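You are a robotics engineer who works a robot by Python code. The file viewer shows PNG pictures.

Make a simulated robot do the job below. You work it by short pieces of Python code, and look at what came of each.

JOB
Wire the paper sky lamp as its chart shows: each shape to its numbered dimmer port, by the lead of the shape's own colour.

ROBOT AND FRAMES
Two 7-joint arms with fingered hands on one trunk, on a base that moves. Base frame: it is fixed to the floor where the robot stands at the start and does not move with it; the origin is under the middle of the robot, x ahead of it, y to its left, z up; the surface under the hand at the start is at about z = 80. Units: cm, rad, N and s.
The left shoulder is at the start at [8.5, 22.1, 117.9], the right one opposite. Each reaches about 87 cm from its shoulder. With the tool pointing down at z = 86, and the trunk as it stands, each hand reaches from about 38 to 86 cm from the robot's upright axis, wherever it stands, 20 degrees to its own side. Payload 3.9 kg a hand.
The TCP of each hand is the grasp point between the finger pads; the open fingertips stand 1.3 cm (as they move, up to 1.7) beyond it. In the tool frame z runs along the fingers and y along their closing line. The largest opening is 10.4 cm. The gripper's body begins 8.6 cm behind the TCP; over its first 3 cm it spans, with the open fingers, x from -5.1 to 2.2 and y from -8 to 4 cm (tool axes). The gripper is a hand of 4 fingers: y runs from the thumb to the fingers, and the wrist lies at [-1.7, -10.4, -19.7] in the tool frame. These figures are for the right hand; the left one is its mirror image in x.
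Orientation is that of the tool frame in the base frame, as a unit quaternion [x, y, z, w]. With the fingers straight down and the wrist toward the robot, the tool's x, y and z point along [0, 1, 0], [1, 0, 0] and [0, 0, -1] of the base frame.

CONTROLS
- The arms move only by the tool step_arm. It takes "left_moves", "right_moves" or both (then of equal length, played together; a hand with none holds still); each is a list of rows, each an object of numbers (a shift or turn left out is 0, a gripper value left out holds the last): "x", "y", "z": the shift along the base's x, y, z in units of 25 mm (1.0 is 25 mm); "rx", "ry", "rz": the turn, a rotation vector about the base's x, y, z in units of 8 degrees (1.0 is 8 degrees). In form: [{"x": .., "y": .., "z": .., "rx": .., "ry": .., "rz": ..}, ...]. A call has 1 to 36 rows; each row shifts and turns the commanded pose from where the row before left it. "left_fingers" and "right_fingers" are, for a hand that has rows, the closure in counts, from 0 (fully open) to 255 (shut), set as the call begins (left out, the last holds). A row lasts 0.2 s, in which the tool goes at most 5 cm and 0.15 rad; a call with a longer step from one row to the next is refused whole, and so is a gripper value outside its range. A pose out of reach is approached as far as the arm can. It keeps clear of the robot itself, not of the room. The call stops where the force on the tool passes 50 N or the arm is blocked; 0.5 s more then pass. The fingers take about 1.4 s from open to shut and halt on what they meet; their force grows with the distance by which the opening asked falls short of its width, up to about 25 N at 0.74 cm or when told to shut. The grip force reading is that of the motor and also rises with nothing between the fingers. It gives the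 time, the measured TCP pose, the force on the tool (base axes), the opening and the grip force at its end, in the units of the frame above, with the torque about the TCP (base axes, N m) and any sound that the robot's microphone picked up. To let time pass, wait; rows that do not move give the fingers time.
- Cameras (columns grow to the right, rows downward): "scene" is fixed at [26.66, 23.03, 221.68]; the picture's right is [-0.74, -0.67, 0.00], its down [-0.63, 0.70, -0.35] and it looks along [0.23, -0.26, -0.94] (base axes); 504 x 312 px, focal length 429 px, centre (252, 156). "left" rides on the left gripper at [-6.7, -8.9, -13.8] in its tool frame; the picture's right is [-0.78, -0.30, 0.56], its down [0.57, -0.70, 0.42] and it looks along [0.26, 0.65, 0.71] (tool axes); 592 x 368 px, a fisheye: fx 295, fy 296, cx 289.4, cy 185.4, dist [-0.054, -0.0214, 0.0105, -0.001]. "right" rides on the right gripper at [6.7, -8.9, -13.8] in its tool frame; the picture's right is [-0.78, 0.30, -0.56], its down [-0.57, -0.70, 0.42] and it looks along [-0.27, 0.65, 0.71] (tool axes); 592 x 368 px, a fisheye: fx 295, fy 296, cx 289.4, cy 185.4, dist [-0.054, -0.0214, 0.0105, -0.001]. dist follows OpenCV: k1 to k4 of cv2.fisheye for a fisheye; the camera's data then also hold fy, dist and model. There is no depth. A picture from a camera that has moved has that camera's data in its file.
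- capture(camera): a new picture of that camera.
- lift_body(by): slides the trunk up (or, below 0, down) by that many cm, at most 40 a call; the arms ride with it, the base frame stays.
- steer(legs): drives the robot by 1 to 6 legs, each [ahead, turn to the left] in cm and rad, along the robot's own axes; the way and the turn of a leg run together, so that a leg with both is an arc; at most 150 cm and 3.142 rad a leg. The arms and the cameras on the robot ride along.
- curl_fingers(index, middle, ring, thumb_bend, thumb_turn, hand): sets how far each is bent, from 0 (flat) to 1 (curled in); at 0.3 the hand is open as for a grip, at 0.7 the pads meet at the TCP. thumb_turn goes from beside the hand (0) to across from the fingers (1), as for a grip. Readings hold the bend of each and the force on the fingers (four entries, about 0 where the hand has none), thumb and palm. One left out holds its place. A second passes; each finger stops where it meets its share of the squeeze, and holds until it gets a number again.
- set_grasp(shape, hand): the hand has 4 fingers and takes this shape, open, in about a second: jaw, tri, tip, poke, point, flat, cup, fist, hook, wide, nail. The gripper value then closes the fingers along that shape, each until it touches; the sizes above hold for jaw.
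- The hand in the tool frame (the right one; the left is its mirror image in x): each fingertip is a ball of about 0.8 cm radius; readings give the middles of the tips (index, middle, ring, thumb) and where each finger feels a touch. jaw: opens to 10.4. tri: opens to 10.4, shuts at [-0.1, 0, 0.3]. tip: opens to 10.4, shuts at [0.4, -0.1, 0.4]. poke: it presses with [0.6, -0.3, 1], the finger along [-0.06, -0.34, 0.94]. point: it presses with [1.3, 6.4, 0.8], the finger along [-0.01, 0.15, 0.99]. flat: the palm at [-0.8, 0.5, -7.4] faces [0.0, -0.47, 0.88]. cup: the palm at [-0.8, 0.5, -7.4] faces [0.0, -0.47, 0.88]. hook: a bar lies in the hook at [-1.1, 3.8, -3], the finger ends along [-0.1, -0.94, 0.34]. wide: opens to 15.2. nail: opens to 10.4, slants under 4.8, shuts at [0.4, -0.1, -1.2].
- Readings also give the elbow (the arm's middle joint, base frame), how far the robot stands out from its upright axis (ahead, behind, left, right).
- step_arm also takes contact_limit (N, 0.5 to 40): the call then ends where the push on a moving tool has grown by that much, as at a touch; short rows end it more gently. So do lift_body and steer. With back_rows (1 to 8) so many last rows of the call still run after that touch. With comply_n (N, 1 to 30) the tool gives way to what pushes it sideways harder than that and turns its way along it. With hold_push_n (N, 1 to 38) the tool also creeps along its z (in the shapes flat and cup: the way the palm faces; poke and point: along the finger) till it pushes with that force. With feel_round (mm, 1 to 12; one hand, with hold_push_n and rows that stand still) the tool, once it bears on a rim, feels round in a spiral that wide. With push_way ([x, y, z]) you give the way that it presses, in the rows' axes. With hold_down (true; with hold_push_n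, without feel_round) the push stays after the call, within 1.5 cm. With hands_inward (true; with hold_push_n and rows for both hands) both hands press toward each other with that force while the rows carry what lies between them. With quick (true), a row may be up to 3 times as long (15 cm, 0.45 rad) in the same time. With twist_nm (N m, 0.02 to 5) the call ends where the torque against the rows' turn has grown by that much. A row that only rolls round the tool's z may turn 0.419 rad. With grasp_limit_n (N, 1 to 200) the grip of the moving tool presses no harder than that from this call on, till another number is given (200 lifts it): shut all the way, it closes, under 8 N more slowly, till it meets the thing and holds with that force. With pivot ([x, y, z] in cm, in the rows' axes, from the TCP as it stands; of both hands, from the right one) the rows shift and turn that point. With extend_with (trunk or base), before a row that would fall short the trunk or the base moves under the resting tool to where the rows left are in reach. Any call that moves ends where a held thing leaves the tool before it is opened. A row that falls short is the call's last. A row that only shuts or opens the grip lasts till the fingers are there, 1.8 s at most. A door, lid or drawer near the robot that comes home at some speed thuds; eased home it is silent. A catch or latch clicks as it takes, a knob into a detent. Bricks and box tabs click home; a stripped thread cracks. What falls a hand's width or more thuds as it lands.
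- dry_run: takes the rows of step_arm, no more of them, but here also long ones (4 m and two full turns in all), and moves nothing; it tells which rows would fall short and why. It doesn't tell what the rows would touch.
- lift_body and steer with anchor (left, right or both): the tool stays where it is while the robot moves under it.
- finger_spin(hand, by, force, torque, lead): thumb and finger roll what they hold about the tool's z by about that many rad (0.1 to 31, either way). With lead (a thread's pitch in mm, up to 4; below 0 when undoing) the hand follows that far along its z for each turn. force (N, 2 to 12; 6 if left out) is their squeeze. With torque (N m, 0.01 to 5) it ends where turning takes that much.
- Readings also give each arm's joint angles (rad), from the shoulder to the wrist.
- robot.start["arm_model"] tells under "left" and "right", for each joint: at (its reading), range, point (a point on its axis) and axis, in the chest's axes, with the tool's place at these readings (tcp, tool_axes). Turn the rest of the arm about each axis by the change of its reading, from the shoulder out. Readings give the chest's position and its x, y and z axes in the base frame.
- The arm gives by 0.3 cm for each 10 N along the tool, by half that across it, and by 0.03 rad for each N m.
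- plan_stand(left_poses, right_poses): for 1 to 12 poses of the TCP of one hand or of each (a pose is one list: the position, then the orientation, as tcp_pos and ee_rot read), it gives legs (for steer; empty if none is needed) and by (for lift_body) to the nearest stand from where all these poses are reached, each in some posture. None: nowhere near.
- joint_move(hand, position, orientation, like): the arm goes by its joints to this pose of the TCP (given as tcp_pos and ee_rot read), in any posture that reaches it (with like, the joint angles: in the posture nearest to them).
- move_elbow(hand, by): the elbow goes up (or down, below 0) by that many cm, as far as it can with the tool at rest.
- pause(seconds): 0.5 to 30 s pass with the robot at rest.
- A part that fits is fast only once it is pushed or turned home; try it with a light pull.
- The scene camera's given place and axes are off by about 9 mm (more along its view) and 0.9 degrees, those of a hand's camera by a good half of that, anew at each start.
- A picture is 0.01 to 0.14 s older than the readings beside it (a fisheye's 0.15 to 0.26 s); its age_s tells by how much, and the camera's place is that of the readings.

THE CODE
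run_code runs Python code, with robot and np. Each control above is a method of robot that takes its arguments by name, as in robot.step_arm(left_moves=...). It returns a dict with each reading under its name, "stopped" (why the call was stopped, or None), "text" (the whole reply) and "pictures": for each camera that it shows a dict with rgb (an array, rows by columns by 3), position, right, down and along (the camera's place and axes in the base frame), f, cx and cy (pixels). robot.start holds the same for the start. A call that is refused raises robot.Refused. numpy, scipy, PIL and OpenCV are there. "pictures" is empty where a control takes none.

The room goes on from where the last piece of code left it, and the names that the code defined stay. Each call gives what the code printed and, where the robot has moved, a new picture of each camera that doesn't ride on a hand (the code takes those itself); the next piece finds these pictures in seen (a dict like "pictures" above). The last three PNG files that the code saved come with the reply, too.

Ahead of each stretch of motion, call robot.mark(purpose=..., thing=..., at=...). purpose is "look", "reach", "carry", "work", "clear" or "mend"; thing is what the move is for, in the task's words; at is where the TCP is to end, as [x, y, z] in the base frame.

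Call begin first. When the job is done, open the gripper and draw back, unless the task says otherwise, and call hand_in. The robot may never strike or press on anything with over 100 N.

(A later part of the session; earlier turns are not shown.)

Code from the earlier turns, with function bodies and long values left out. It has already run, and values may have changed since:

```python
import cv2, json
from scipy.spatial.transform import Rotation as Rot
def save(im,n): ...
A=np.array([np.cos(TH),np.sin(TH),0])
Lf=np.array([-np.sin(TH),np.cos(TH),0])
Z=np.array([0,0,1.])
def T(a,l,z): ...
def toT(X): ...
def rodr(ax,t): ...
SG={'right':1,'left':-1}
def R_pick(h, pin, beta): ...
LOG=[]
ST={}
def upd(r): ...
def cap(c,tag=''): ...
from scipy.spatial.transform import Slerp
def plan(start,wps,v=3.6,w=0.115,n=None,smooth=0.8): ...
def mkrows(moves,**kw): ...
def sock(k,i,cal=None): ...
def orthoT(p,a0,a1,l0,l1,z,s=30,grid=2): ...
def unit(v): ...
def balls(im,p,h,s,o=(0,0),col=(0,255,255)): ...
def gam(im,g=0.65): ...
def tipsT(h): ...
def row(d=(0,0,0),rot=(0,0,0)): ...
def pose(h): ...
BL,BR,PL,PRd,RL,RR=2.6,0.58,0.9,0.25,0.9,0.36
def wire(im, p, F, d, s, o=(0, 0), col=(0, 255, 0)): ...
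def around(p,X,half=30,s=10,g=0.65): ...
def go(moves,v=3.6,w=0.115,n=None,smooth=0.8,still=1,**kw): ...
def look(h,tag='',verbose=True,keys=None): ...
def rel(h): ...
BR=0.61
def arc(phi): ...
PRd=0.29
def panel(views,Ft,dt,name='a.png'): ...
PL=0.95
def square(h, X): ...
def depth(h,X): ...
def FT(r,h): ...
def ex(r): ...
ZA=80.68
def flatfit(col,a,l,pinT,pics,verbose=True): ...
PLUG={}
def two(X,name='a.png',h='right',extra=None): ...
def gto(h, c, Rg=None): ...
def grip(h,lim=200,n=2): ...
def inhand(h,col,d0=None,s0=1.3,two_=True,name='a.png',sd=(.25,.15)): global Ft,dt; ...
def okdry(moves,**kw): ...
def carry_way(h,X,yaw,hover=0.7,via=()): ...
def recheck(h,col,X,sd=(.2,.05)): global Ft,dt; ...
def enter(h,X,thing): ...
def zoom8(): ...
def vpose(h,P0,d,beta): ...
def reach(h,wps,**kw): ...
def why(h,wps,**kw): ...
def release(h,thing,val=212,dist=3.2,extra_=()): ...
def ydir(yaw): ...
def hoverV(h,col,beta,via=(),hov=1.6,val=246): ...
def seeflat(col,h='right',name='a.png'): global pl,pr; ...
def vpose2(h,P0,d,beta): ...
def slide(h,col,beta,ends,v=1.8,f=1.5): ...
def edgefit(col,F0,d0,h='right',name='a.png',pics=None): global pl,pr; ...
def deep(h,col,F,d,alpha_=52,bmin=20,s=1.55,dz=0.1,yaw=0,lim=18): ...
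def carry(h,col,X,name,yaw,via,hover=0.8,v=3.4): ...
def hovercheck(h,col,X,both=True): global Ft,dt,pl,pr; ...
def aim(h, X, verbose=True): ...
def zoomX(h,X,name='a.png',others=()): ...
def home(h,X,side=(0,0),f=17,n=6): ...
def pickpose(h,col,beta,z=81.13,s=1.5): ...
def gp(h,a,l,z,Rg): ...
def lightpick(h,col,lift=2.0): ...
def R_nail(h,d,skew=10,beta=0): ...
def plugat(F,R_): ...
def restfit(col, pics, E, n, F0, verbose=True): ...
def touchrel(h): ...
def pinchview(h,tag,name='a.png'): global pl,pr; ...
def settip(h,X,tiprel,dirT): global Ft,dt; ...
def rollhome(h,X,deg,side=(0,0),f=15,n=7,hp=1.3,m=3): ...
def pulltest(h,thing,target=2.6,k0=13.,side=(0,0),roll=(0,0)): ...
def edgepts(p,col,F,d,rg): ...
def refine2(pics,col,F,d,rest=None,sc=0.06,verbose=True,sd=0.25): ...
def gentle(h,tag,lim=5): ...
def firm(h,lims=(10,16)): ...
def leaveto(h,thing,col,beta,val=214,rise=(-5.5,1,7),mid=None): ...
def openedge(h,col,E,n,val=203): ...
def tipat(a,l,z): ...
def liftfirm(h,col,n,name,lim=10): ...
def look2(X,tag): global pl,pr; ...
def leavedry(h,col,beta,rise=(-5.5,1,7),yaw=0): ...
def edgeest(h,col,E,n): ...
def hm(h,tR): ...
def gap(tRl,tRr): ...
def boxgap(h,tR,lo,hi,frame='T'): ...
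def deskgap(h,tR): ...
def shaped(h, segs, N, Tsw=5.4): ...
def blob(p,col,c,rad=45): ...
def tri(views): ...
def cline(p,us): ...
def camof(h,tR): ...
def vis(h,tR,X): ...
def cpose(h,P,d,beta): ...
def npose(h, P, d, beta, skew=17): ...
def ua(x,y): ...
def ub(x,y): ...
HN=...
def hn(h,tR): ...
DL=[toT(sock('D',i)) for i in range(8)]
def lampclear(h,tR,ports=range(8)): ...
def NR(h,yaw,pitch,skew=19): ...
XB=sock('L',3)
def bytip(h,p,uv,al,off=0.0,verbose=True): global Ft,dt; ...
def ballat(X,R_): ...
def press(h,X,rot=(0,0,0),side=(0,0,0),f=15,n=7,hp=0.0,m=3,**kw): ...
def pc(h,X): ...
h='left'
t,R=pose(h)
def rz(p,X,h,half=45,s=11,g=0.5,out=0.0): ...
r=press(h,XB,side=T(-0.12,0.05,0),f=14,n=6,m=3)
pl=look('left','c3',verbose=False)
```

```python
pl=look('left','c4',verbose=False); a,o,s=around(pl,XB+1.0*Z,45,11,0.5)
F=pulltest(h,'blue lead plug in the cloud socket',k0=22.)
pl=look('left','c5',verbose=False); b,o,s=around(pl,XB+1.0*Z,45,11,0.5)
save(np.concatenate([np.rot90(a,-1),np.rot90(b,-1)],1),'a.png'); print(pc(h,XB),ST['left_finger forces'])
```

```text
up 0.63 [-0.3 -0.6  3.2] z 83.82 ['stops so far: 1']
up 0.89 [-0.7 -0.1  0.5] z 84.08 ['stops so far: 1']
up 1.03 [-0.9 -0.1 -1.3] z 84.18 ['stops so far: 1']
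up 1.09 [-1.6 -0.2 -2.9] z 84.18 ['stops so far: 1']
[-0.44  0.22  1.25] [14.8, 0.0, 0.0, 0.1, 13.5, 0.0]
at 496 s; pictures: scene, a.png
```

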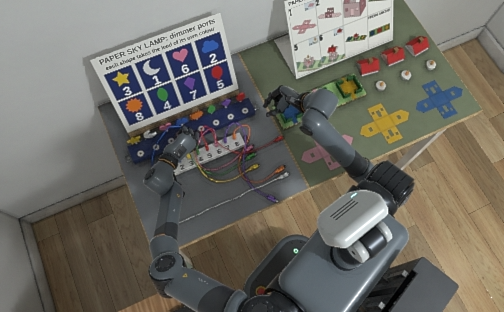

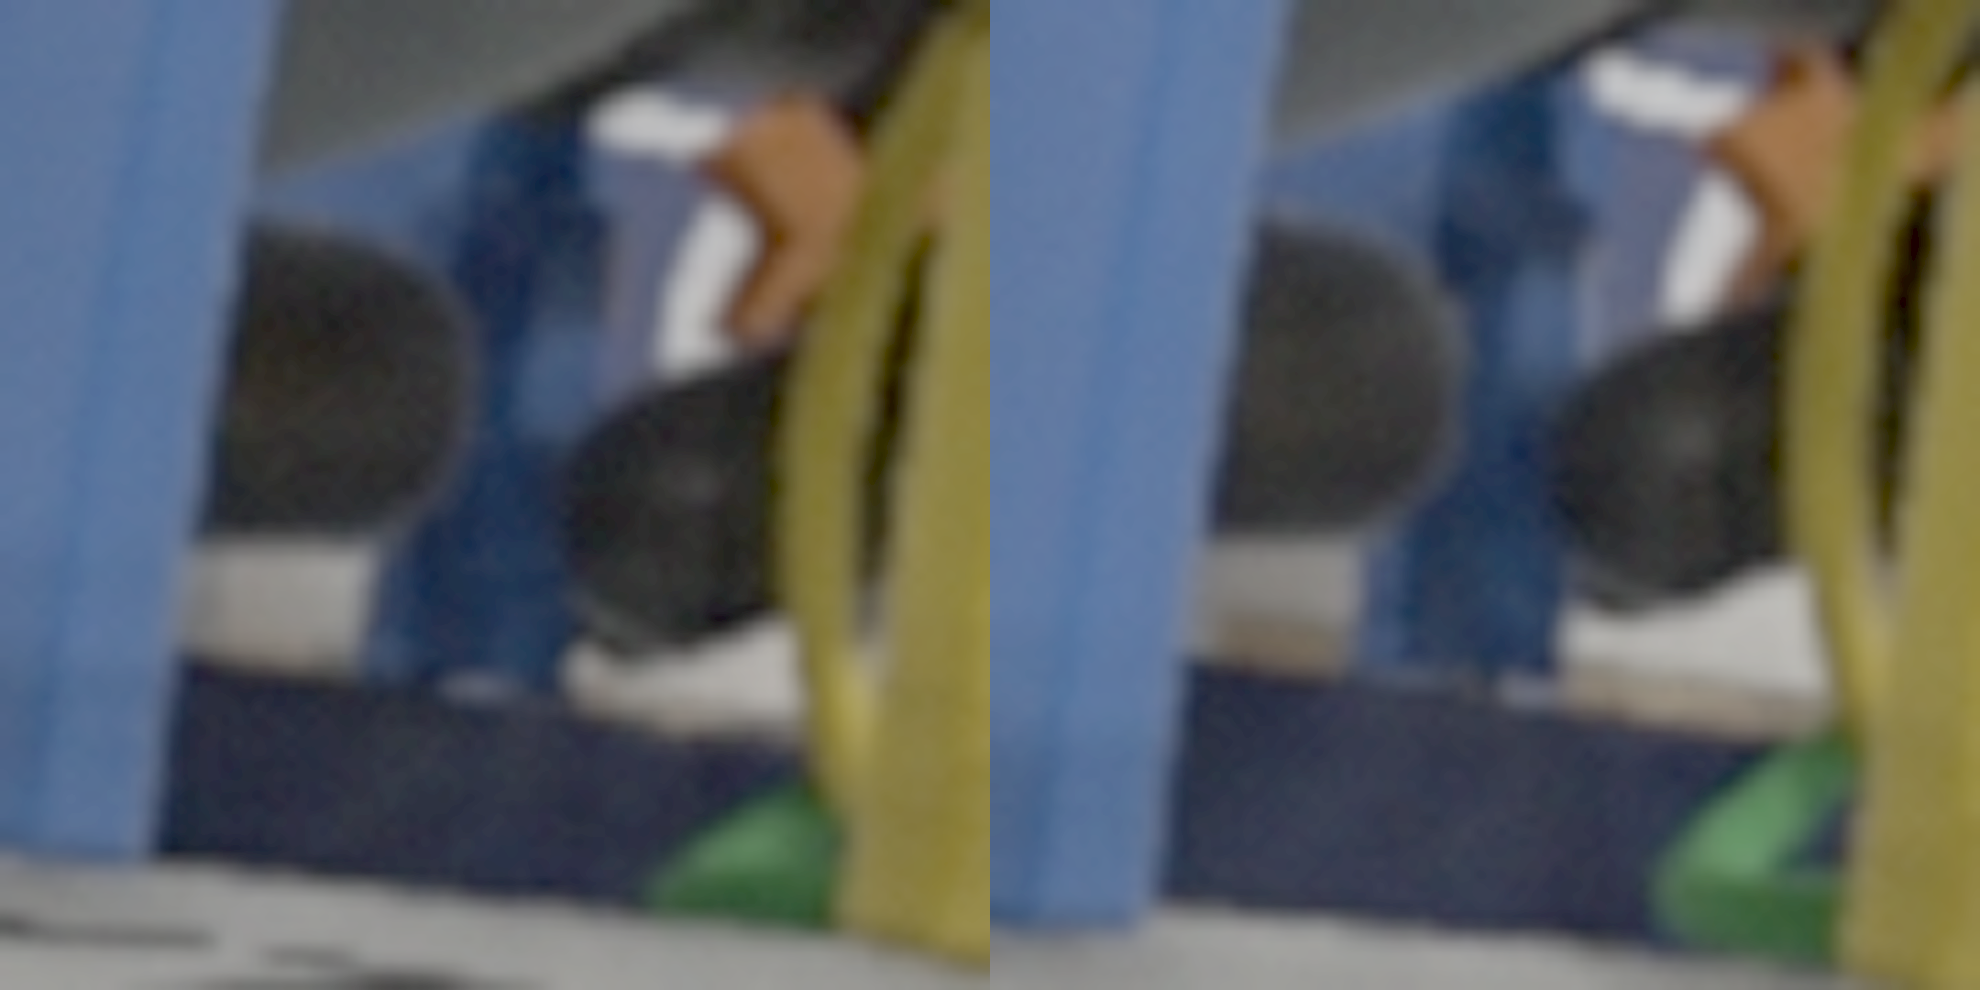

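```python
for L in LOG[-30:]:
    t=np.array(L['left_tcp_pos']); R=Rot.from_quat(L['left_ee_rot']).as_matrix(); tp=np.array(L['left_fingertips'])
    print(L.get('time_s'),L['left_shape'],'w',L['left_gripper_width'],'I',toT(t+R@tp[0]).round(2),'Th',toT(t+R@tp[3]).round(2),'F',toT(np.array(L['left_wrist_force'])).round(1),L['left_finger forces'][0],L['left_finger forces'][4],tp[0],tp[3],'dn',(R.T@-Z).round(2))
print(HN); print(np.round(DL,2) if 'DL' in globals() else None)
print(BL,BR,PRd,RL,ZA)
```

```text
441.4 tip w 0.77 I [55.17 44.76 81.07] Th [52.83 44.07 81.1 ] F [ 1.1 -0.2  1. ] 0.0 0.9 [-0.77  1.05  0.35] [ 0.05 -1.25  0.25] dn [0.53 0.16 0.84]
442.7 tip w 0.02 I [54.43 44.27 81.43] Th [53.75 44.76 81.04] F [-0.6 -1.6  4.8] 0.0 0.0 [-0.7   0.    0.33] [ 0.2  -0.22  0.28] dn [0.53 0.16 0.84]
444.7 tip w 0.02 I [53.91 44.39 84.3 ] Th [53.72 45.27 83.89] F [ 0.5 -0.1  0. ] 0.1 0.0 [-0.52 -0.28  0.22] [0.38 0.12 0.07] dn [0.53 0.16 0.84]
451.4 nail w 9.34 I [58.7  46.82 83.55] Th [49.07 41.69 84.87] F [ 0.1 -0.1 -0.2] 0.0 0.0 [-1.17  5.1   0.49] [ 0.08 -5.82  0.22] dn [0.53 0.16 0.84]
454.9 nail w 2.07 I [56.67 42.79 81.15] Th [52.98 42.37 81.48] F [ 0.2 -0.1  0.1] 0.0 0.0 [-0.89  1.73 -1.16] [-0.04 -1.89 -1.42] dn [0.48 0.14 0.87]
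456.1 nail w 2.07 I [56.61 42.84 81.01] Th [52.9  42.41 81.12] F [ 0.6 -0.2  3. ] 0.0 0.0 [-0.89  1.73 -1.16] [-0.04 -1.89 -1.42] dn [0.5  0.09 0.86]
457.8 nail w 2.17 I [56.51 42.74 80.85] Th [52.78 42.19 80.9 ] F [-0.8  0.5  4.5] 0.1 3.9 [-0.89  1.73 -1.16] [-0.1  -1.95 -1.33] dn [0.41 0.06 0.91]
459.6 nail w 0.5 I [55.45 42.43 80.89] Th [53.21 42.39 80.79] F [-0.7 -0.5  3. ] 4.8 7.1 [-0.78  0.65 -1.18] [ 0.   -1.45 -1.28] dn [0.41 0.06 0.91]
460.9 nail w 0.35 I [55.68 42.58 83.85] Th [53.37 42.51 83.82] F [ 0.1 -0.3 -0.2] 3.1 3.4 [-0.74  0.74 -1.12] [ 0.   -1.45 -1.28] dn [0.41 0.06 0.91]
461.4 nail w 0.35 I [55.69 42.59 83.85] Th [53.38 42.51 83.82] F [-0.4  1.1 -0.8] 3.2 3.5 [-0.74  0.74 -1.12] [ 0.   -1.45 -1.28] dn [0.41 0.06 0.91]
462.1 nail w 0.34 I [55.71 42.52 83.98] Th [53.38 42.51 83.81] F [-0.3 -0.5  1.2] 5.9 6.0 [-0.86  0.73 -1.22] [ 0.   -1.45 -1.28] dn [0.41 0.06 0.91]
463.0 nail w 0.35 I [55.68 42.52 83.87] Th [53.38 42.51 83.81] F [-0.3 -0.3  0.4] 7.9 8.2 [-0.8   0.7  -1.12] [ 0.   -1.45 -1.28] dn [0.41 0.06 0.91]
465.3 nail w 0.35 I [59.28 39.7  92.67] Th [57.38 40.78 91.98] F [-1.4 -0.5  0.7] 8.1 8.4 [-0.8   0.7  -1.12] [ 0.   -1.45 -1.28] dn [ 0.17 -0.33  0.93]
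468.3 nail w 0.3 I [59.42 39.58 92.62] Th [57.51 40.67 91.93] F [ 0.1  0.6 -0.7] 8.0 8.3 [-0.8   0.7  -1.12] [ 0.   -1.45 -1.28] dn [ 0.17 -0.33  0.93]
472.4 nail w 0.23 I [79.14 24.68 90.77] Th [79.85 26.79 90.91] F [-0.3  0.6 -0.4] 9.3 9.2 [-0.77  0.63 -1.08] [ 0.   -1.45 -1.28] dn [-0.79 -0.28  0.54]
475.0 nail w 0.23 I [78.89 25.16 86.29] Th [79.59 27.27 86.46] F [0.2 0.3 0.2] 9.3 9.3 [-0.77  0.63 -1.08] [ 0.   -1.45 -1.28] dn [-0.81 -0.27  0.52]
476.7 nail w 0.13 I [78.78 25.03 85.18] Th [79.58 26.97 85.59] F [1.2 0.3 2.8] 17.3 17.2 [-0.77  0.63 -1.08] [ 0.23 -1.25 -1.28] dn [-0.81 -0.27  0.52]
478.6 nail w 0.02 I [78.36 25.16 85.05] Th [79.3  26.92 85.63] F [ 2.4 -1.8  2.9] 20.5 20.1 [-0.81  0.52 -1.17] [ 0.39 -1.17 -1.28] dn [-0.81 -0.27  0.52]
480.2 nail w 0.02 I [78.32 25.51 84.91] Th [79.2  27.41 85.3 ] F [ 3.1 -1.6  6.6] 13.4 13.4 [-0.81  0.52 -1.17] [ 0.44 -1.2  -1.22] dn [-0.78 -0.35  0.52]
482.1 nail w 0.02 I [78.28 25.43 84.74] Th [79.05 27.31 85.26] F [ 0.8 -1.3 13.6] 14.8 13.7 [-0.81  0.52 -1.17] [ 0.47 -1.13 -1.37] dn [-0.78 -0.35  0.52]
483.4 nail w 0.02 I [78.21 25.36 84.62] Th [79.04 27.21 85.1 ] F [-2.5  0.1 15.1] 15.4 14.9 [-0.8   0.51 -1.25] [ 0.47 -1.13 -1.37] dn [-0.78 -0.35  0.52]
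484.9 nail w 0.03 I [78.31 25.41 84.56] Th [79.17 27.32 85.  ] F [-4.6 -0.7 16.4] 17.3 15.4 [-0.8   0.51 -1.25] [ 0.48 -1.2  -1.35] dn [-0.78 -0.36  0.52]
486.6 nail w 0.0 I [78.16 25.37 84.39] Th [79.01 27.28 84.84] F [ 0.8 -0.9 15.9] 14.1 15.2 [-0.8   0.51 -1.25] [ 0.48 -1.2  -1.35] dn [-0.78 -0.36  0.52]
488.1 nail w 0.0 I [78.31 25.25 84.34] Th [78.95 27.37 84.96] F [ 0.5 -0.1 13.6] 14.1 15.5 [-0.83  0.58 -1.15] [ 0.63 -1.18 -1.34] dn [-0.78 -0.35  0.52]
489.6 nail w 0.0 I [78.34 25.21 84.21] Th [79.01 27.37 84.6 ] F [-0.3  1.  12.3] 14.4 15.4 [-0.83  0.58 -1.15] [ 0.63 -1.18 -1.34] dn [-0.72 -0.43  0.54]
491.1 nail w 0.0 I [78.3 25.4 84.1] Th [78.97 27.56 84.49] F [ 1.9  1.  13.8] 13.7 15.2 [-0.83  0.58 -1.15] [ 0.63 -1.18 -1.34] dn [-0.72 -0.43  0.54]
492.4 nail w 0.0 I [78.17 25.25 84.1 ] Th [78.83 27.4  84.41] F [-0.7  0.   3.5] 15.3 15.8 [-0.83  0.58 -1.15] [ 0.56 -1.21 -1.3 ] dn [-0.72 -0.43  0.55]
493.9 nail w 0.0 I [78.17 25.42 84.36] Th [78.8  27.57 84.45] F [-0.6  0.5  0. ] 13.0 12.2 [-0.83  0.58 -1.15] [ 0.38 -1.31 -1.21] dn [-0.72 -0.43  0.55]
495.2 nail w 0.0 I [78.14 25.35 84.46] Th [78.76 27.5  84.55] F [-0.7 -0.5 -1.9] 12.4 11.3 [-0.83  0.58 -1.15] [ 0.38 -1.31 -1.21] dn [-0.72 -0.43  0.55]
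496.1 nail w 0.0 I [78.15 25.34 84.46] Th [78.77 27.5  84.54] F [-1.9  0.5 -3.7] 14.8 13.5 [-0.83  0.58 -1.15] [ 0.38 -1.31 -1.21] dn [-0.72 -0.43  0.55]
[[  0.8    0.7   -1.2    0.75]
 [  1.1    2.7   -2.     0.9 ]
 [  1.3    4.7   -4.     1.1 ]
 [  1.3    3.5   -8.     1.4 ]
 [ -1.1   -0.3   -5.6    0.9 ]
 [ -1.1    0.4   -3.5    0.9 ]
 [ -1.2    2.9   -3.6    1.1 ]
 [ -1.1    3.5   -7.5    1.4 ]
 [ -3.    -0.4   -6.3    0.9 ]
 [ -3.1   -0.1   -4.2    0.9 ]
 [ -3.3    2.5   -3.7    1.1 ]
 [ -3.6    3.    -8.     1.4 ]
 [  0.    -1.45  -1.3    0.75]
 [  0.    -3.3   -2.4    1.  ]
 [  0.    -4.4   -5.     1.5 ]
 [  0.    -3.9   -8.     1.9 ]
 [ -1.4   -1.   -10.5    3.8 ]
 [ -1.6   -5.5  -14.5    4.  ]
 [ -1.7  -10.4  -19.7    5.5 ]
 [  6.7   -8.9  -13.8    2.  ]
 [  4.    -8.   -15.     1.5 ]]
[[71.18 35.32 82.4 ]
 [71.15 31.92 82.4 ]
 [71.12 28.52 82.4 ]
 [71.09 25.12 82.4 ]
 [71.06 21.73 82.4 ]
 [71.03 18.33 82.4 ]
 [71.   14.93 82.4 ]
 [70.98 11.53 82.4 ]]
2.6 0.61 0.29 0.9 80.68
at 496 s; pictures: none, as the robot has not moved
```

```python
ps=cap('scene','s2'); pr=look('right','c6',verbose=False); print(len(pr['ob']))
a=orthoT(ps,43,75,-10,30,80.68,s=24); b=orthoT(pr,43,75,-10,30,80.68,s=24)
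save(np.concatenate([gam(a,0.7),gam(b,0.7)],1),'a.png')
```

```text
4
at 496 s; pictures: a.png
```

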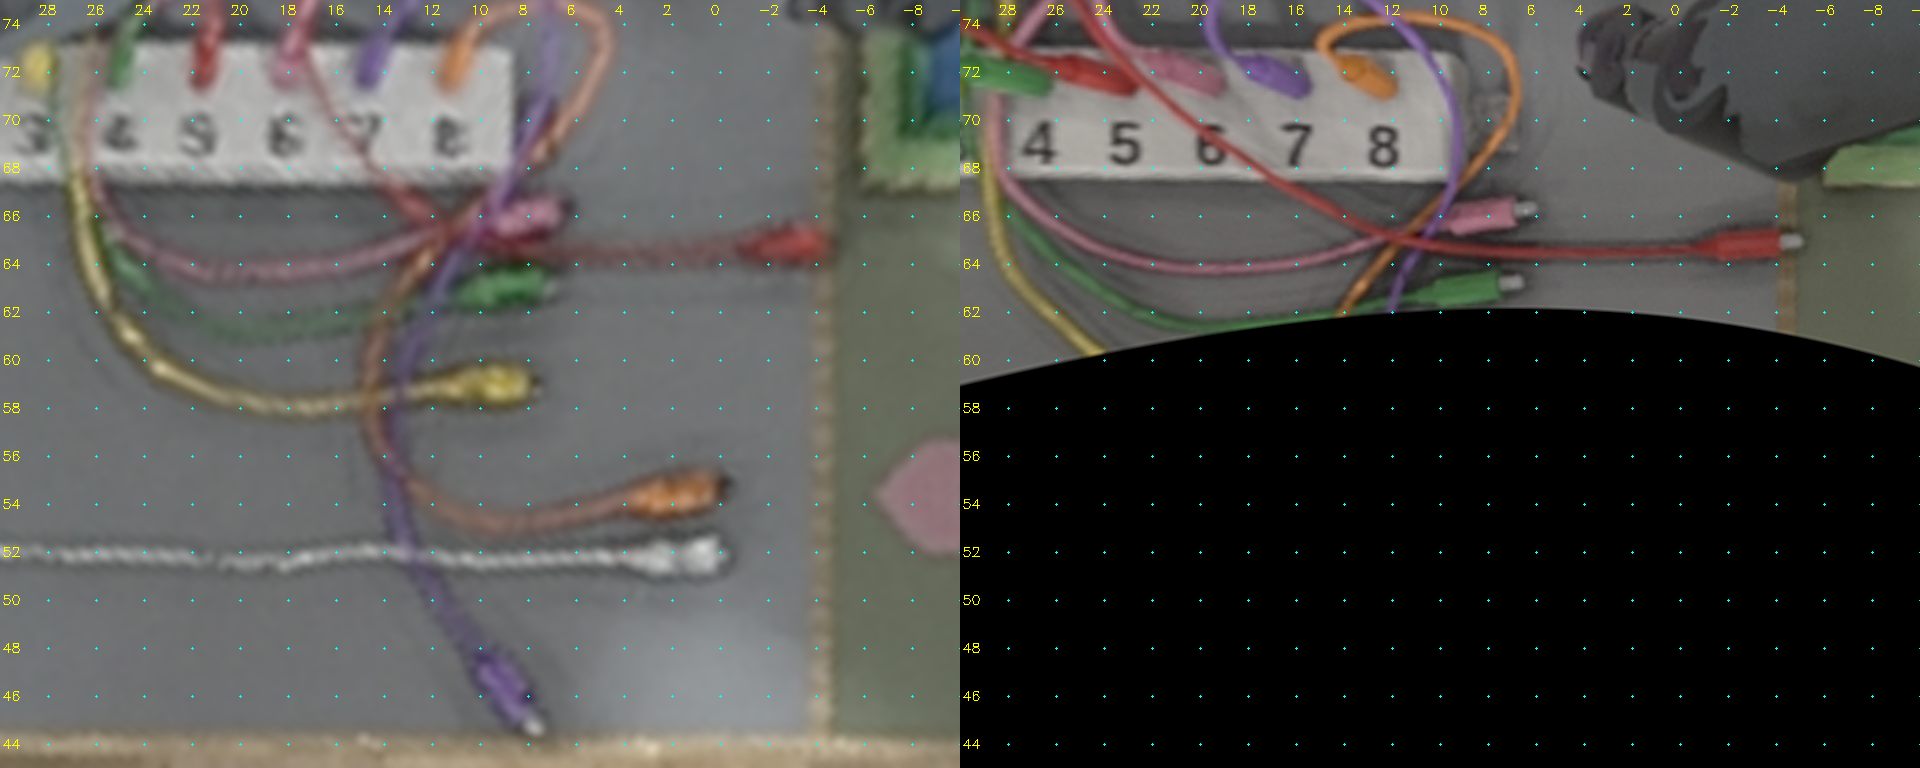

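```python
PLUG['red']=flatfit('red',64.8,-3.0,(0.08,-1),[pr])
for col,a_,l_,dd in [('purple',46.4,9,(-0.75,-0.65)),('orange',54.4,1.5,(0.2,-1)),('green',63,8.8,(0.12,-1)),('yellow',59,9.3,(0.1,-1)),('pink',66.1,8,(0.2,-1))]:
    PLUG[col]=(T(a_,l_,ZA),unit(T(*dd,0)))
tg=np.array([PLUG[c][0] for c in ('red','purple','orange','green','yellow','pink')]+[T(51.7,1,80.7)]+[sock('L',i)+1.5*Z for i in range(8)])
t0,R0=pose('right')
res=[]
for a_ in (54,58,62):
  for l_ in (-17,):
    for z_ in (99,):
      for yaw in (0,10,20,30):
        for b in (30,42,55):
          for ro in (0,-12,-24):
            d=rodr(Z,np.radians(yaw))@Lf; R=rodr(d,np.radians(-ro))@R_pick('right',d,b)
            v=vis('right',(T(a_,l_,z_),R),tg); res.append((v.sum(),a_,yaw,b,ro,''.join(str(int(x)) for x in v),round(Rot.from_matrix(R@R0.T).magnitude(),2)))
res.sort(key=lambda x:(-x[0],x[-1]))
for x in res[:12]: print(x)
```

```text
red centre [64.82 -2.88 80.68] dir [ 0.069 -0.998  0.   ] cost -14.1
(np.int64(15), 54, 0, 42, -12, '111111111111111', 0.35)
(np.int64(15), 58, 0, 42, -12, '111111111111111', 0.35)
(np.int64(15), 62, 0, 42, -12, '111111111111111', 0.35)
(np.int64(15), 58, 0, 55, -12, '111111111111111', 0.39)
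(np.int64(15), 54, 0, 42, -24, '111111111111111', 0.4)
(np.int64(15), 58, 0, 42, -24, '111111111111111', 0.4)
(np.int64(15), 62, 0, 42, -24, '111111111111111', 0.4)
(np.int64(15), 54, 0, 42, 0, '111111111111111', 0.41)
(np.int64(15), 58, 0, 42, 0, '111111111111111', 0.41)
(np.int64(15), 62, 0, 42, 0, '111111111111111', 0.41)
(np.int64(15), 54, 0, 55, -24, '111111111111111', 0.42)
(np.int64(15), 58, 0, 55, -24, '111111111111111', 0.42)
at 496 s; pictures: none, as the robot has not moved
```

```python
h='left'
def pickpose(h,col,beta=24,s=1.85,z=80.87):
    c,d=PLUG[col]; P=c+(1.3-s)*d; P=np.array([P[0],P[1],z]); return npose(h,P,d,beta)
def leaveway(h,G,mid=(),rise=(-6,1,9),hov=2.2):
    t,R=pose(h); S_=Slerp([0,1],Rot.from_matrix([R,G[1]])); b=t-R[:,2]*2.6+T(0,0,1.0)
    return [(b,R),(t+T(*rise),S_(0.12).as_matrix())]+[(p_,S_(f).as_matrix()) for p_,f in mid]+[(G[0]+T(0,1,hov+6),S_(0.97).as_matrix()),(G[0]+hov*Z,G[1])]
G=pickpose(h,'red'); wl=leaveway(h,G,mid=[(T(68,14,97.5),0.55)])
Ro=rodr(Lf,np.radians(12))@R_pick('right',Lf,42)
for pos in [T(58,-17,99),T(62,-17,99),T(62,-17,97)]:
    print(toT(pos),why('right',[(pos,Ro)]))
print(why('left',wl))
for w in wl: print(toT(w[0]).round(1),hn(h,w)[:,2].min().round(1),hn(h,w)[19].round(1),gap(w,(T(62,-17,99),Ro)))
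print((hn(h,G)[:,2]-HN[:,3]).round(1)); print(hn(h,G).round(1)[[0,1,2,5,6,9,10,12,13,19]])
```

```text
[ 58. -17.  99.] (8, "right hand would fall short: row 4, 5, 6, 7, 8 (row 4: the arm would meet the robot's body; short by 3.3 cm and 0.052 rad; another posture of the arm reaches the last pose; with extend_with the robot looks for a place from which the rows are in reach)")
[ 62. -17.  99.] (7, 'every row is in reach')
[ 62. -17.  97.] (7, 'every row is in reach')
(22, 'every row is in reach')
[77.5 26.5 86.5] 85.4 [62.2 35.4 85.4] (np.float64(38.9), 2, 0)
[73.6 26.8 93.1] 93.0 [57.  33.2 93.6] (np.float64(37.6), 2, 0)
[68.  14.  97.5] 98.1 [ 52.6  12.5 106.2] (np.float64(27.2), 2, 0)
[64.9 -1.4 87.7] 89.0 [ 57.8  -4.6 103.7] (np.float64(9.6), 17, 10)
[64.9 -2.4 81.7] 83.0 [58.5 -5.5 98. ] (np.float64(7.9), 17, 10)
[80.1 80.6 82.  85.5 83.3 81.3 80.9 84.1 83.3 81.3 80.2 83.7 80.1 81.1
 83.1 85.4 84.9 88.8 92.6 93.8 94.2]
[[65.8 -2.3 80.8]
 [67.7 -1.6 81.5]
 [69.6 -0.3 83.1]
 [64.8  0.1 82.2]
 [67.1  1.1 82. ]
 [63.6  1.9 82.2]
 [66.   2.8 81.3]
 [63.5 -2.3 80.9]
 [61.7 -2.5 82.1]
 [58.5 -5.5 95.8]]
at 496 s; pictures: scene
```

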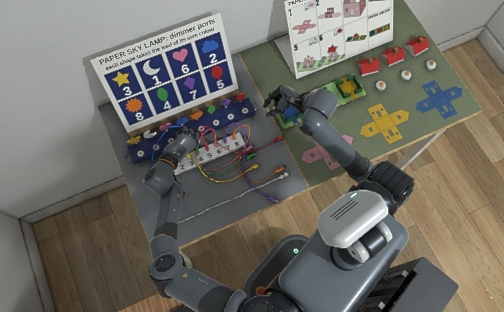

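```python
def leavego(h,thing,nxt,way,other=None,val=203,down=0.15):
    oh='right' if h=='left' else 'left'
    mv={h:way}
    if other: mv[oh]=other
    if not okdry(mv): return None
    a=mkrows({h:way},v=3.4,smooth=0.5)[h+'_moves']; k=int(np.argmax(np.cumsum([x['z'] for x in a])*2.5>8.0))+1
    first=[row(T(0,0,-down)),row()]+a[:k]; rest=a[k:]+[row()]*2; kw={}
    robot.mark(purpose='clear',thing=thing,at=way[1][0].round(1).tolist())
    if other: kw[oh+'_moves']=plan(pose(oh),other,n=len(first))
    r=upd(robot.step_arm(**{h+'_moves':first,h+'_fingers':val},**kw)); print('release',r[h+'_gripper_width'],FT(r,h),ex(r))
    if r['stopped'] or np.linalg.norm(r[h+'_wrist_force'])>3.5: return r
    robot.mark(purpose='reach',thing=nxt,at=way[-1][0].round(1).tolist())
    r=upd(robot.step_arm(**{h+'_moves':rest})); print('rows',len(a),k,FT(r,h),ex(r),'err',toT(pose(h)[0]-way[-1][0]).round(2)); return r
r=leavego(h,'blue lead plug','red lead plug',wl,other=[(T(64,-17,99),Ro)])
seeflat('red',h,'a.png')
save(cv2.resize(gam(pr['rgb']),None,fx=2.5,fy=2.5,interpolation=cv2.INTER_CUBIC),'r.png')
save(cv2.resize(gam(pl['rgb']),None,fx=2.5,fy=2.5,interpolation=cv2.INTER_CUBIC),'l.png')
print(len(pl['ob']),len(pr['ob']),tipsT(h).round(2),ST['right_elbow'],ST['left_elbow'])
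```

```text
release 2.24 ('F', [-0.2, 0.2, -0.2], 'mean', None) ['stops so far: 1']
rows 22 4 ('F', [-0.4, -0.4, 0.9], 'mean', [-0.3, 0.0, -0.4]) ['stops so far: 1'] err [ 0.02 -0.05 -0.16]
red centre [64.79 -2.84 80.68] dir [ 0.071 -0.997  0.   ] cost -21.1
4 5 [[66.71 -2.35 82.85]
 [63.94  0.1  85.46]
 [62.98  1.98 85.46]
 [63.02 -2.79 83.14]] [14.57, -35.76, 94.71] [42.76, 15.84, 98.7]
at 502 s; pictures: scene, a.png, r.png, l.png
```

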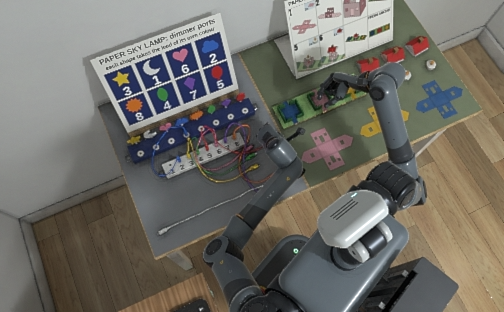

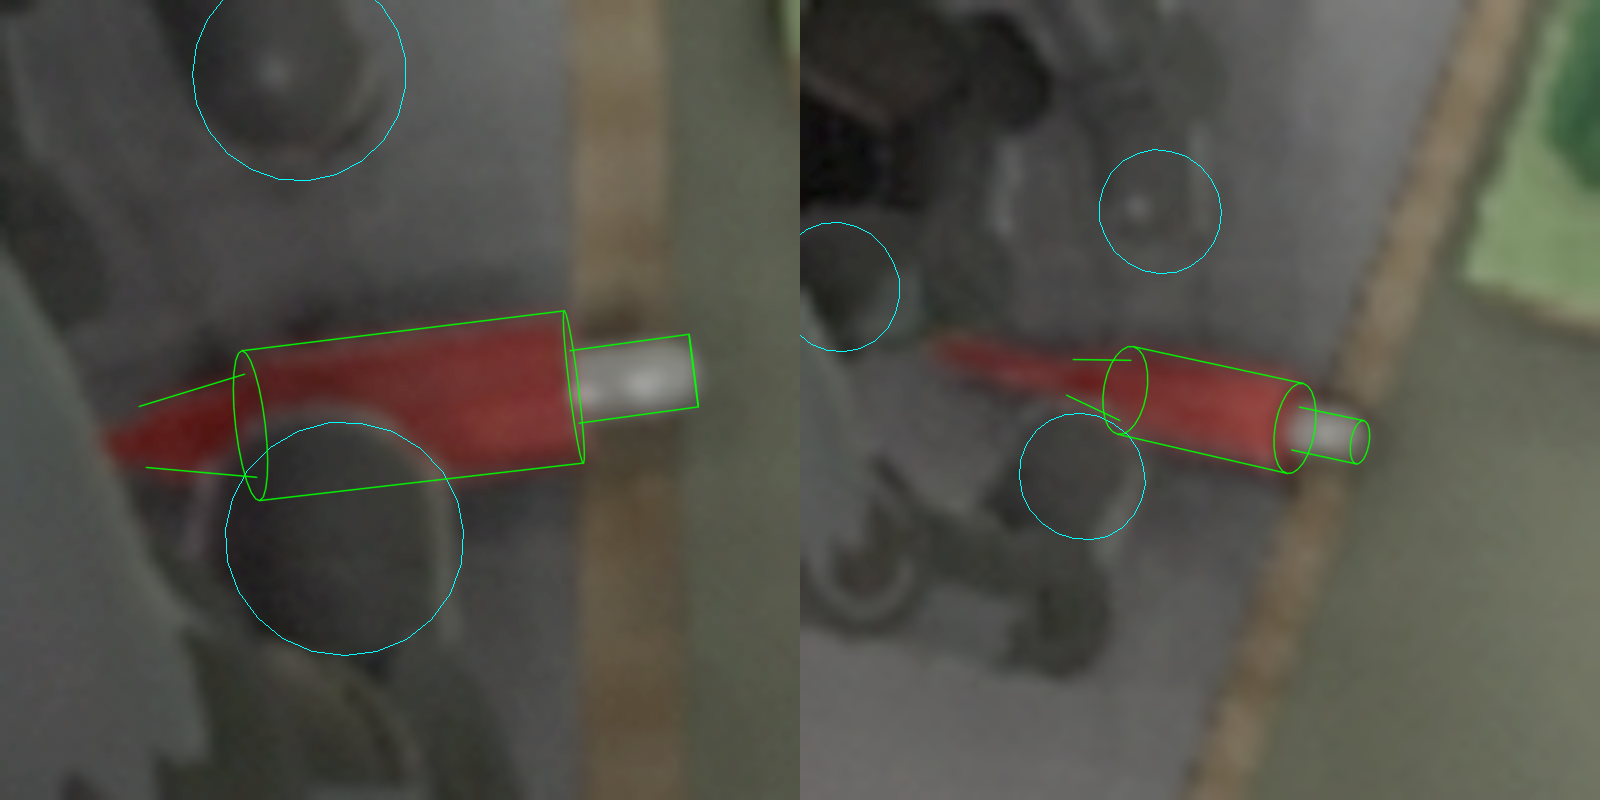

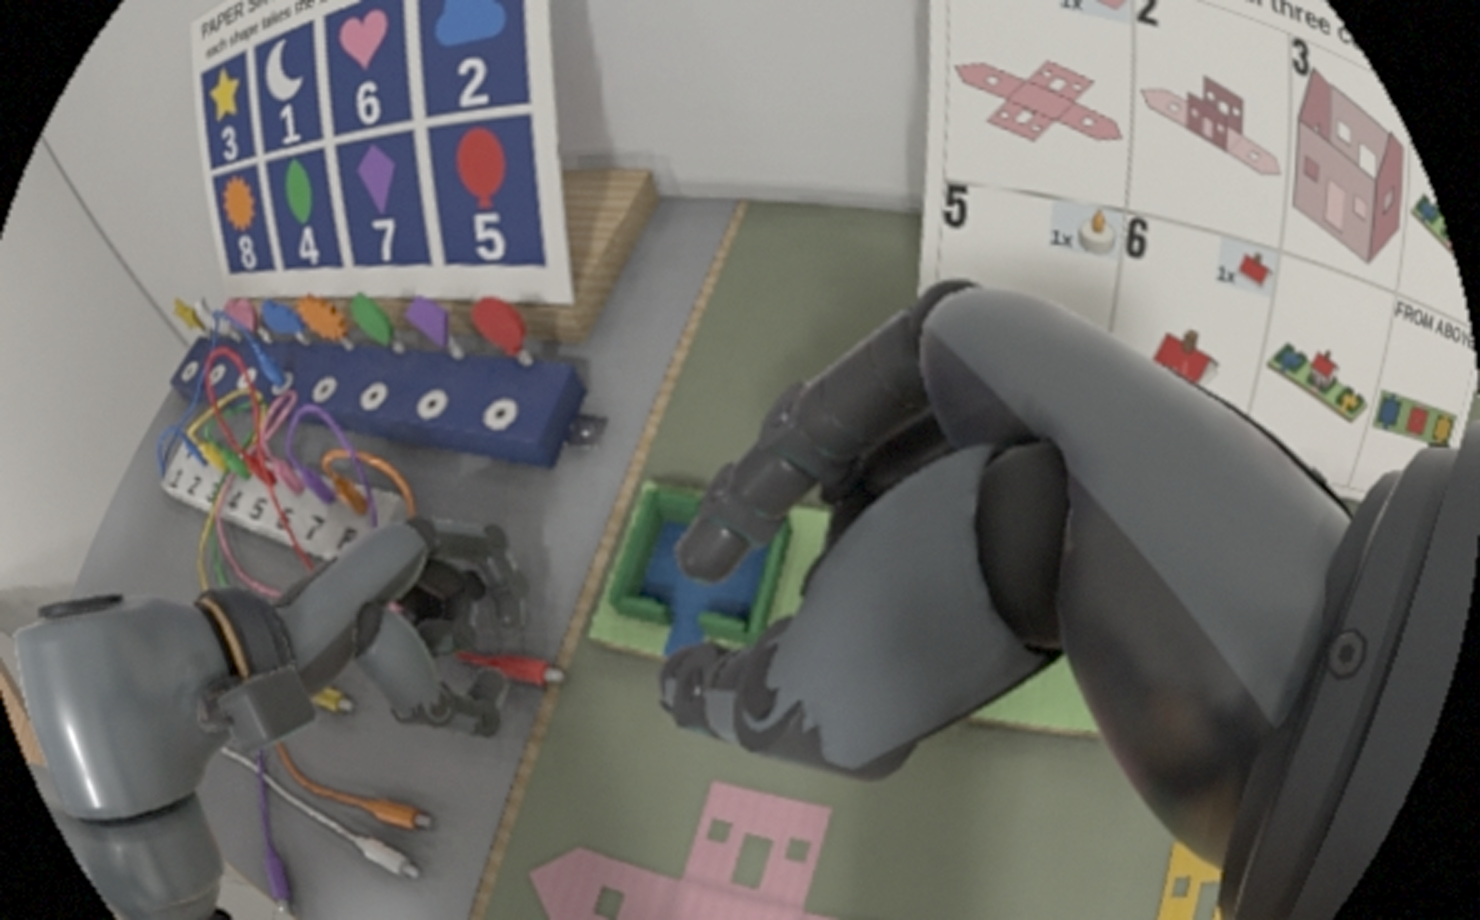

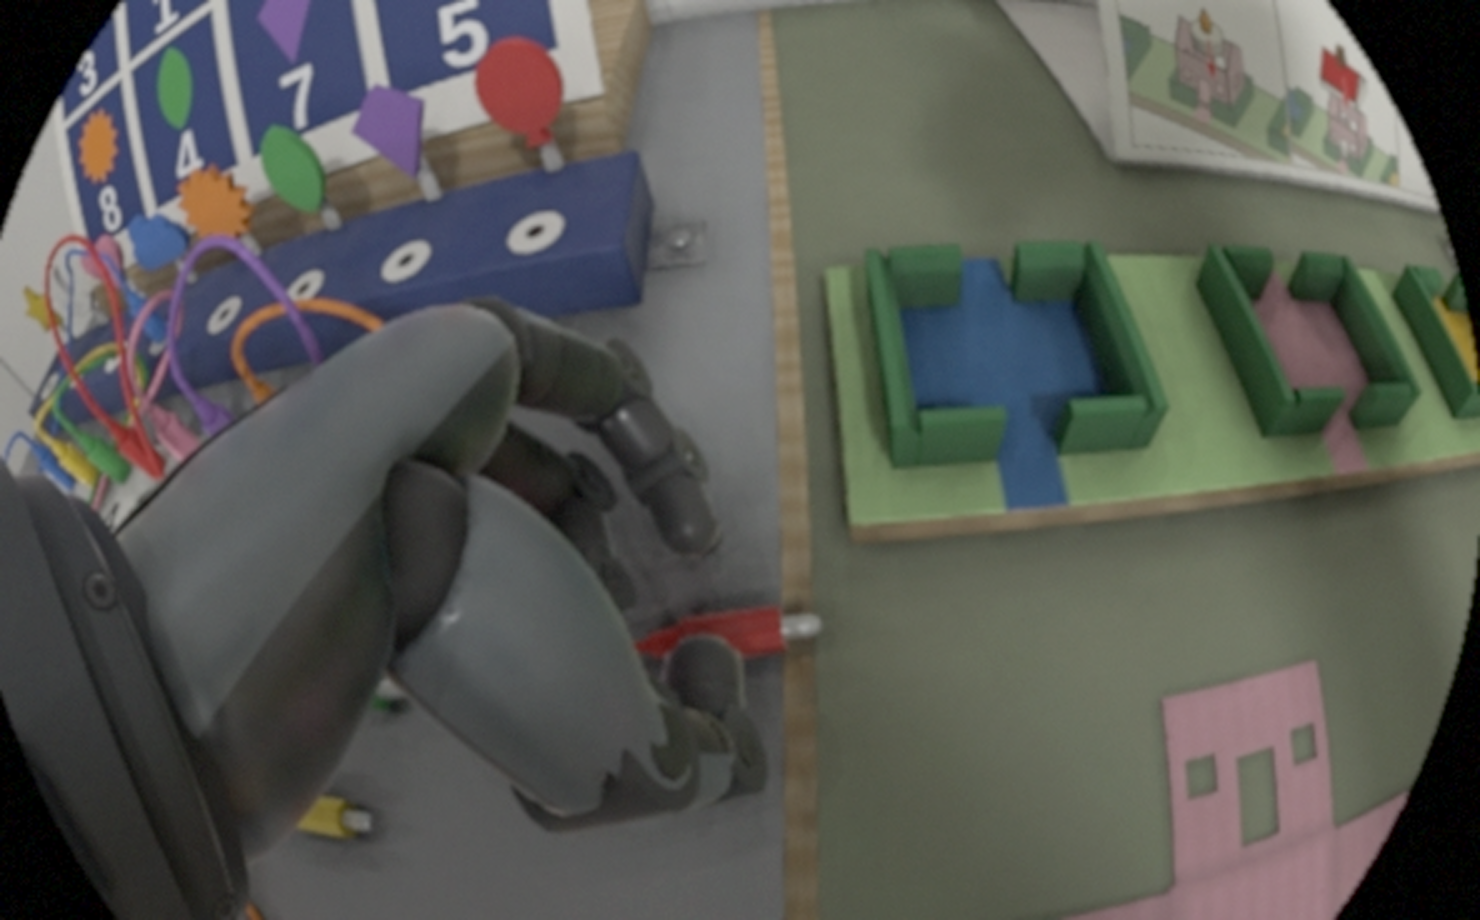

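```python
def npick(h,col,name,s=1.85,beta=24,roll=3.4,z=80.87):
    c,d=PLUG[col]; P=c+(1.3-s)*d; P=np.array([P[0],P[1],z]); t,R=npose(h,P,d,beta)
    Rr=rodr(d,np.radians(roll)*SG[h]*-1)
    tp=np.array(ST[h+'_fingertips']); 
    if abs(((Rr@R)@(tp[0]-tp[3]))[2])>abs((R@(tp[0]-tp[3]))[2]): Rr=Rr.T
    G=(P+Rr@(t-P),Rr@R); print('tips at goal',toT(G[0]+tp[[0,3]]@G[1].T).round(2))
    robot.mark(purpose='reach',thing=col+' lead plug',at=G[0].round(1).tolist())
    r=go({h:[(G[0]+0.25*Z,G[1])]},v=0.8,still=0)
    r=upd(robot.step_arm(**{h+'_moves':[row()]*3},hold_push_n=3,push_way=[0,0,-1])); print('stand',tipsT(h)[[0,3]].round(2),FT(r,h),r[h+'_finger forces'],r.get(h+'_touch'))
    return r
def nshut(h):
    r=upd(robot.step_arm(**{h+'_moves':[row()]*3,h+'_fingers':255},grasp_limit_n=5,hold_push_n=3,push_way=[0,0,-1])); print('shut',tipsT(h)[[0,3]].round(2),FT(r,h),r[h+'_finger forces'],r[h+'_fingertips'],r.get(h+'_touch'),ex(r)); return r
r=npick(h,'red','balloon')
tp=tipsT(h)
if max(tp[0,2],tp[3,2])<81.1:
    r=nshut(h)
pinchview(h,'redp')
```

```text
tips at goal [[66.76 -2.1  80.85]
 [63.06 -2.56 80.91]]
left rows 4 err [0.09 0.24 0.07] rot 0.005 w 2.24 ff [0.0, 0.0, 0.0, 0.0, 0.0, 0.1] F [0.3, 1.2, -0.1]
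   >> ['stops so far: 1']
stand [[66.8  -1.79 80.93]
 [63.13 -2.18 81.08]] ('F', [0.4, -0.5, 2.7], 'mean', [0.1, -0.1, 0.8]) [0.1, 0.0, 0.0, 0.0, 2.1, 0.0] [None, None, None, [0.46, -1.19, -0.66]]
shut [[65.94 -1.99 80.95]
 [63.4  -2.05 80.98]] ('F', [-1.0, -1.4, 2.9], 'mean', [-1.0, -0.4, 4.1]) [1.7, 0.0, 0.0, 0.0, 4.2, 0.0] [[-0.82, 0.83, -1.18], [1.14, -0.42, -4.7], [3.06, -0.75, -5.52], [-0.04, -1.58, -1.38]] [[-0.64, 0.21, -1.12], None, None, [0.15, -0.86, -0.96]] ['stops so far: 1']
at 505 s; pictures: scene, a.png
```

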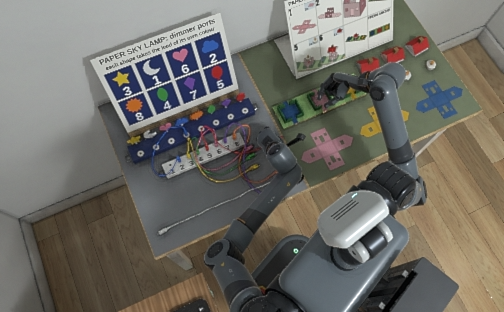

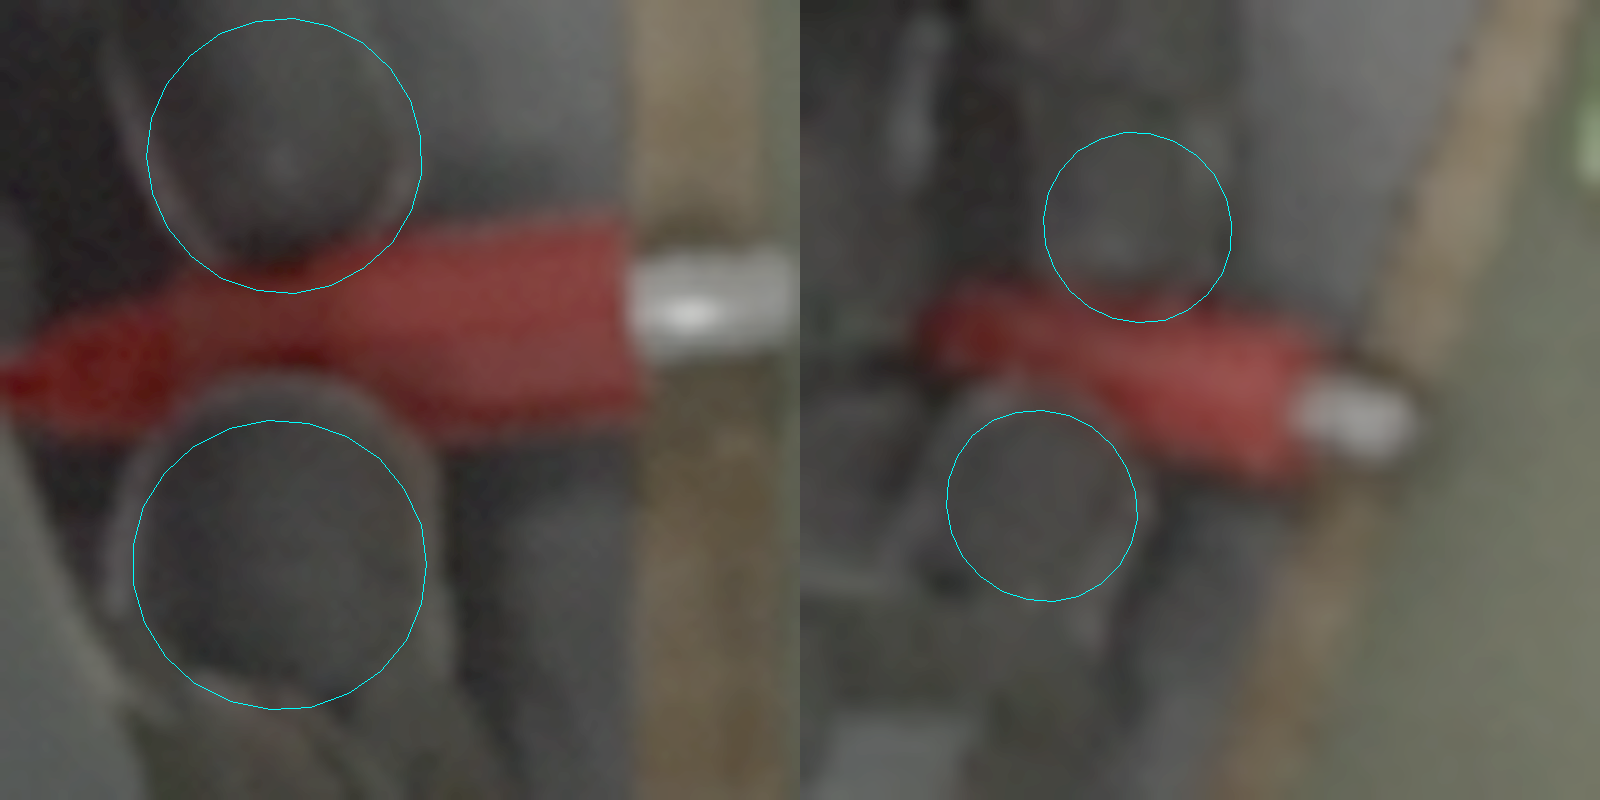

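```python
c,d=PLUG['red']; cT=toT(c); PLUG['red']=flatfit('red',cT[0],cT[1],toT(d)[:2],[pl,pr]); c,d=PLUG['red']
t,R=pose(h); Ft,dt=R.T@(c+1.3*d-t),R.T@d; print(Ft.round(2),dt.round(3)); rel(h)
def Rins(h,yaw,lean=0,roll=0,d_=None):
    # plug axis down (top leaning ahead along the heading by lean, to the left by roll), tool z heading yaw
    d_=unit(dt if d_ is None else d_); f=unit(Z-d_*d_[2]); hv=np.cos(np.radians(yaw))*A+np.sin(np.radians(yaw))*Lf; lv=np.cross(Z,hv)
    R=np.c_[-Z,hv,np.cross(-Z,hv)]@np.c_[d_,f,np.cross(d_,f)].T
    return rodr(hv,np.radians(-roll))@rodr(lv,np.radians(lean))@R
def attip(X,R): return X-R@(Ft+PL*dt),R
LAMPP=[3]
def lampclear2(h,tR):
    P=hn(h,tR); out=lampclear(h,tR); best=(9,0,0)
    for i in LAMPP:
        a,l,_=toT(sock('L',i))
        for r_,zt in ((0.6,85.8),(0.3,86.7)):
            D=np.hypot(np.maximum(np.hypot(P[:,0]-a,P[:,1]-l)-r_,0),np.maximum(P[:,2]-zt,0))-HN[:,3]
            if D.min()<best[0]: best=(round(float(D.min()),1),i,int(D.argmin()))
    D=np.linalg.norm(np.maximum(np.maximum(np.array([67.6,8.8,0])-P,P-np.array([72.4,38,82.4])),0),axis=1)-HN[:,3]
    return out+('lampplugs',best,'box',round(float(D.min()),1))
XR=sock('L',7)
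for yaw in (-20,-10,0,10,20,30):
    for lean in (7,):
        Rr=Rins(h,yaw,lean); G=attip(XR-0.95*Z,Rr)
        print(yaw,lean,lampclear2(h,G),why(h,[(t+5*Z,R),(G[0]+6*Z,Rr),G])[1][:60])
```

```text
red centre [64.81 -2.93 80.68] dir [ 0.089 -0.996  0.   ] cost -19.3
[-2.06 -0.76 -0.22] [-0.879 -0.25   0.407]
pinch behind front 1.96, axis offset along closing 0.09, outward 0.29, angle to closing 3.7, alpha 66.2
-20 7 ('plugs', (1.6, 7, 19), 'shapes', (1.6, 12), 'cam', [66.9, 15.1, 84.4], 'lampplugs', (9, 0, 0), 'box', 0.2) every row is in reach
-10 7 ('plugs', (2.5, 8, 15), 'shapes', (1.8, 12), 'cam', [65.1, 12.8, 84.4], 'lampplugs', (9, 0, 0), 'box', 1.2) every row is in reach
0 7 ('plugs', (2.9, 8, 15), 'shapes', (1.7, 10), 'cam', [63.7, 10.3, 84.4], 'lampplugs', (9, 0, 0), 'box', 2.4) every row is in reach
10 7 ('plugs', (3.7, 8, 15), 'shapes', (1.4, 10), 'cam', [62.8, 7.6, 84.4], 'lampplugs', (9, 0, 0), 'box', 3.3) every row is in reach
20 7 ('plugs', (4.1, 8, 14), 'shapes', (1.2, 10), 'cam', [62.4, 4.8, 84.4], 'lampplugs', (9, 0, 0), 'box', 3.5) every row is in reach
30 7 ('plugs', (4.7, 8, 14), 'shapes', (0.9, 1), 'cam', [62.5, 2.0, 84.4], 'lampplugs', (9, 0, 0), 'box', 3.9) every row is in reach
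at 505 s; pictures: scene
```

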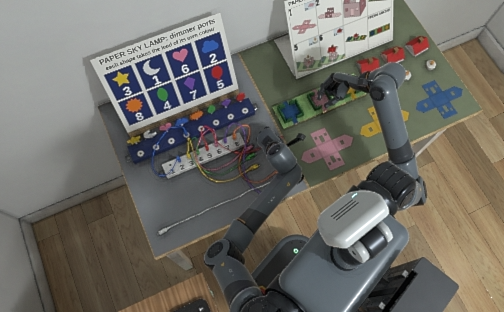

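```python
def ncarry(h,col,X,name,yaw,via,hover=2.6,lean=1,lim=6,lift=3.2):
    t,R=pose(h); Rr=Rins(h,yaw,lean); H=attip(X+hover*Z,Rr); S_=Slerp([0,1],Rot.from_matrix([R,Rr]))
    way=[(t+(lift+1.5)*Z,S_(0.03).as_matrix())]+[(p_,S_(f).as_matrix()) for p_,f in via]+[(H[0]+T(-1.2,0,2.5),Rr),H]
    for w in way: print(toT(w[0]).round(1),'low',(hn(h,w)[:,2]-HN[:,3]).min().round(1),'cam',hn(h,w)[19].round(1))
    if not okdry({h:way}): return None
    rows=plan((t+lift*Z,R),way,v=3.0,smooth=0.6); print(len(rows))
    robot.mark(purpose='carry',thing=col+' lead plug to the '+name+' socket',at=H[0].round(1).tolist())
    r=upd(robot.step_arm(**{h+'_moves':[row(lift/4*Z)]*4+rows+[row()]*2,h+'_fingers':255},grasp_limit_n=lim))
    print(FT(r,h),r[h+'_finger forces'],r[h+'_fingertips'],r.get(h+'_touch'),ex(r)); return r
Ft0,dt0=Ft.copy(),dt.copy()
r=ncarry(h,'red',XR,'balloon',24,[(T(70,0,91),0.4),(T(76,2.5,93),0.85)])
pr=look('right','redh',verbose=False); pl=look('left','redh',verbose=False); print(len(pl['ob']),len(pr['ob']))
t,R=pose(h); panel([(pl,(t,R)),(pr,(t,R))],Ft,dt)
save(cv2.resize(gam(pr['rgb']),None,fx=2.5,fy=2.5,interpolation=cv2.INTER_CUBIC),'r.png')
save(cv2.resize(gam(pl['rgb']),None,fx=2.5,fy=2.5,interpolation=cv2.INTER_CUBIC),'l.png')
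```

```text
[65.  -2.3 84.3] low 84.8 cam [57.3 -5.9 99.9]
[70. -0. 91.] low 91.0 cam [ 56.6  -6.7 100.5]
[76.   2.5 93. ] low 91.3 cam [58.5 -0.7 93.3]
[78.6  4.1 91.1] low 86.9 cam [61.   3.6 88.9]
[79.8  4.1 88.6] low 84.4 cam [62.2  3.6 86.4]
19
('F', [0.5, -0.1, 0.2], 'mean', [0.3, 0.4, -0.1]) [2.8, 0.1, 0.0, 0.1, 2.5, 0.0] [[-0.81, 0.68, -1.24], [1.13, -0.33, -5.19], [2.98, -0.59, -5.95], [-0.09, -1.48, -1.36]] [[-0.66, 0.22, -1.0], None, None, [-0.21, -0.8, -1.07]] ['stops so far: 1']
0 0
at 510 s; pictures: scene, a.png, r.png, l.png
```

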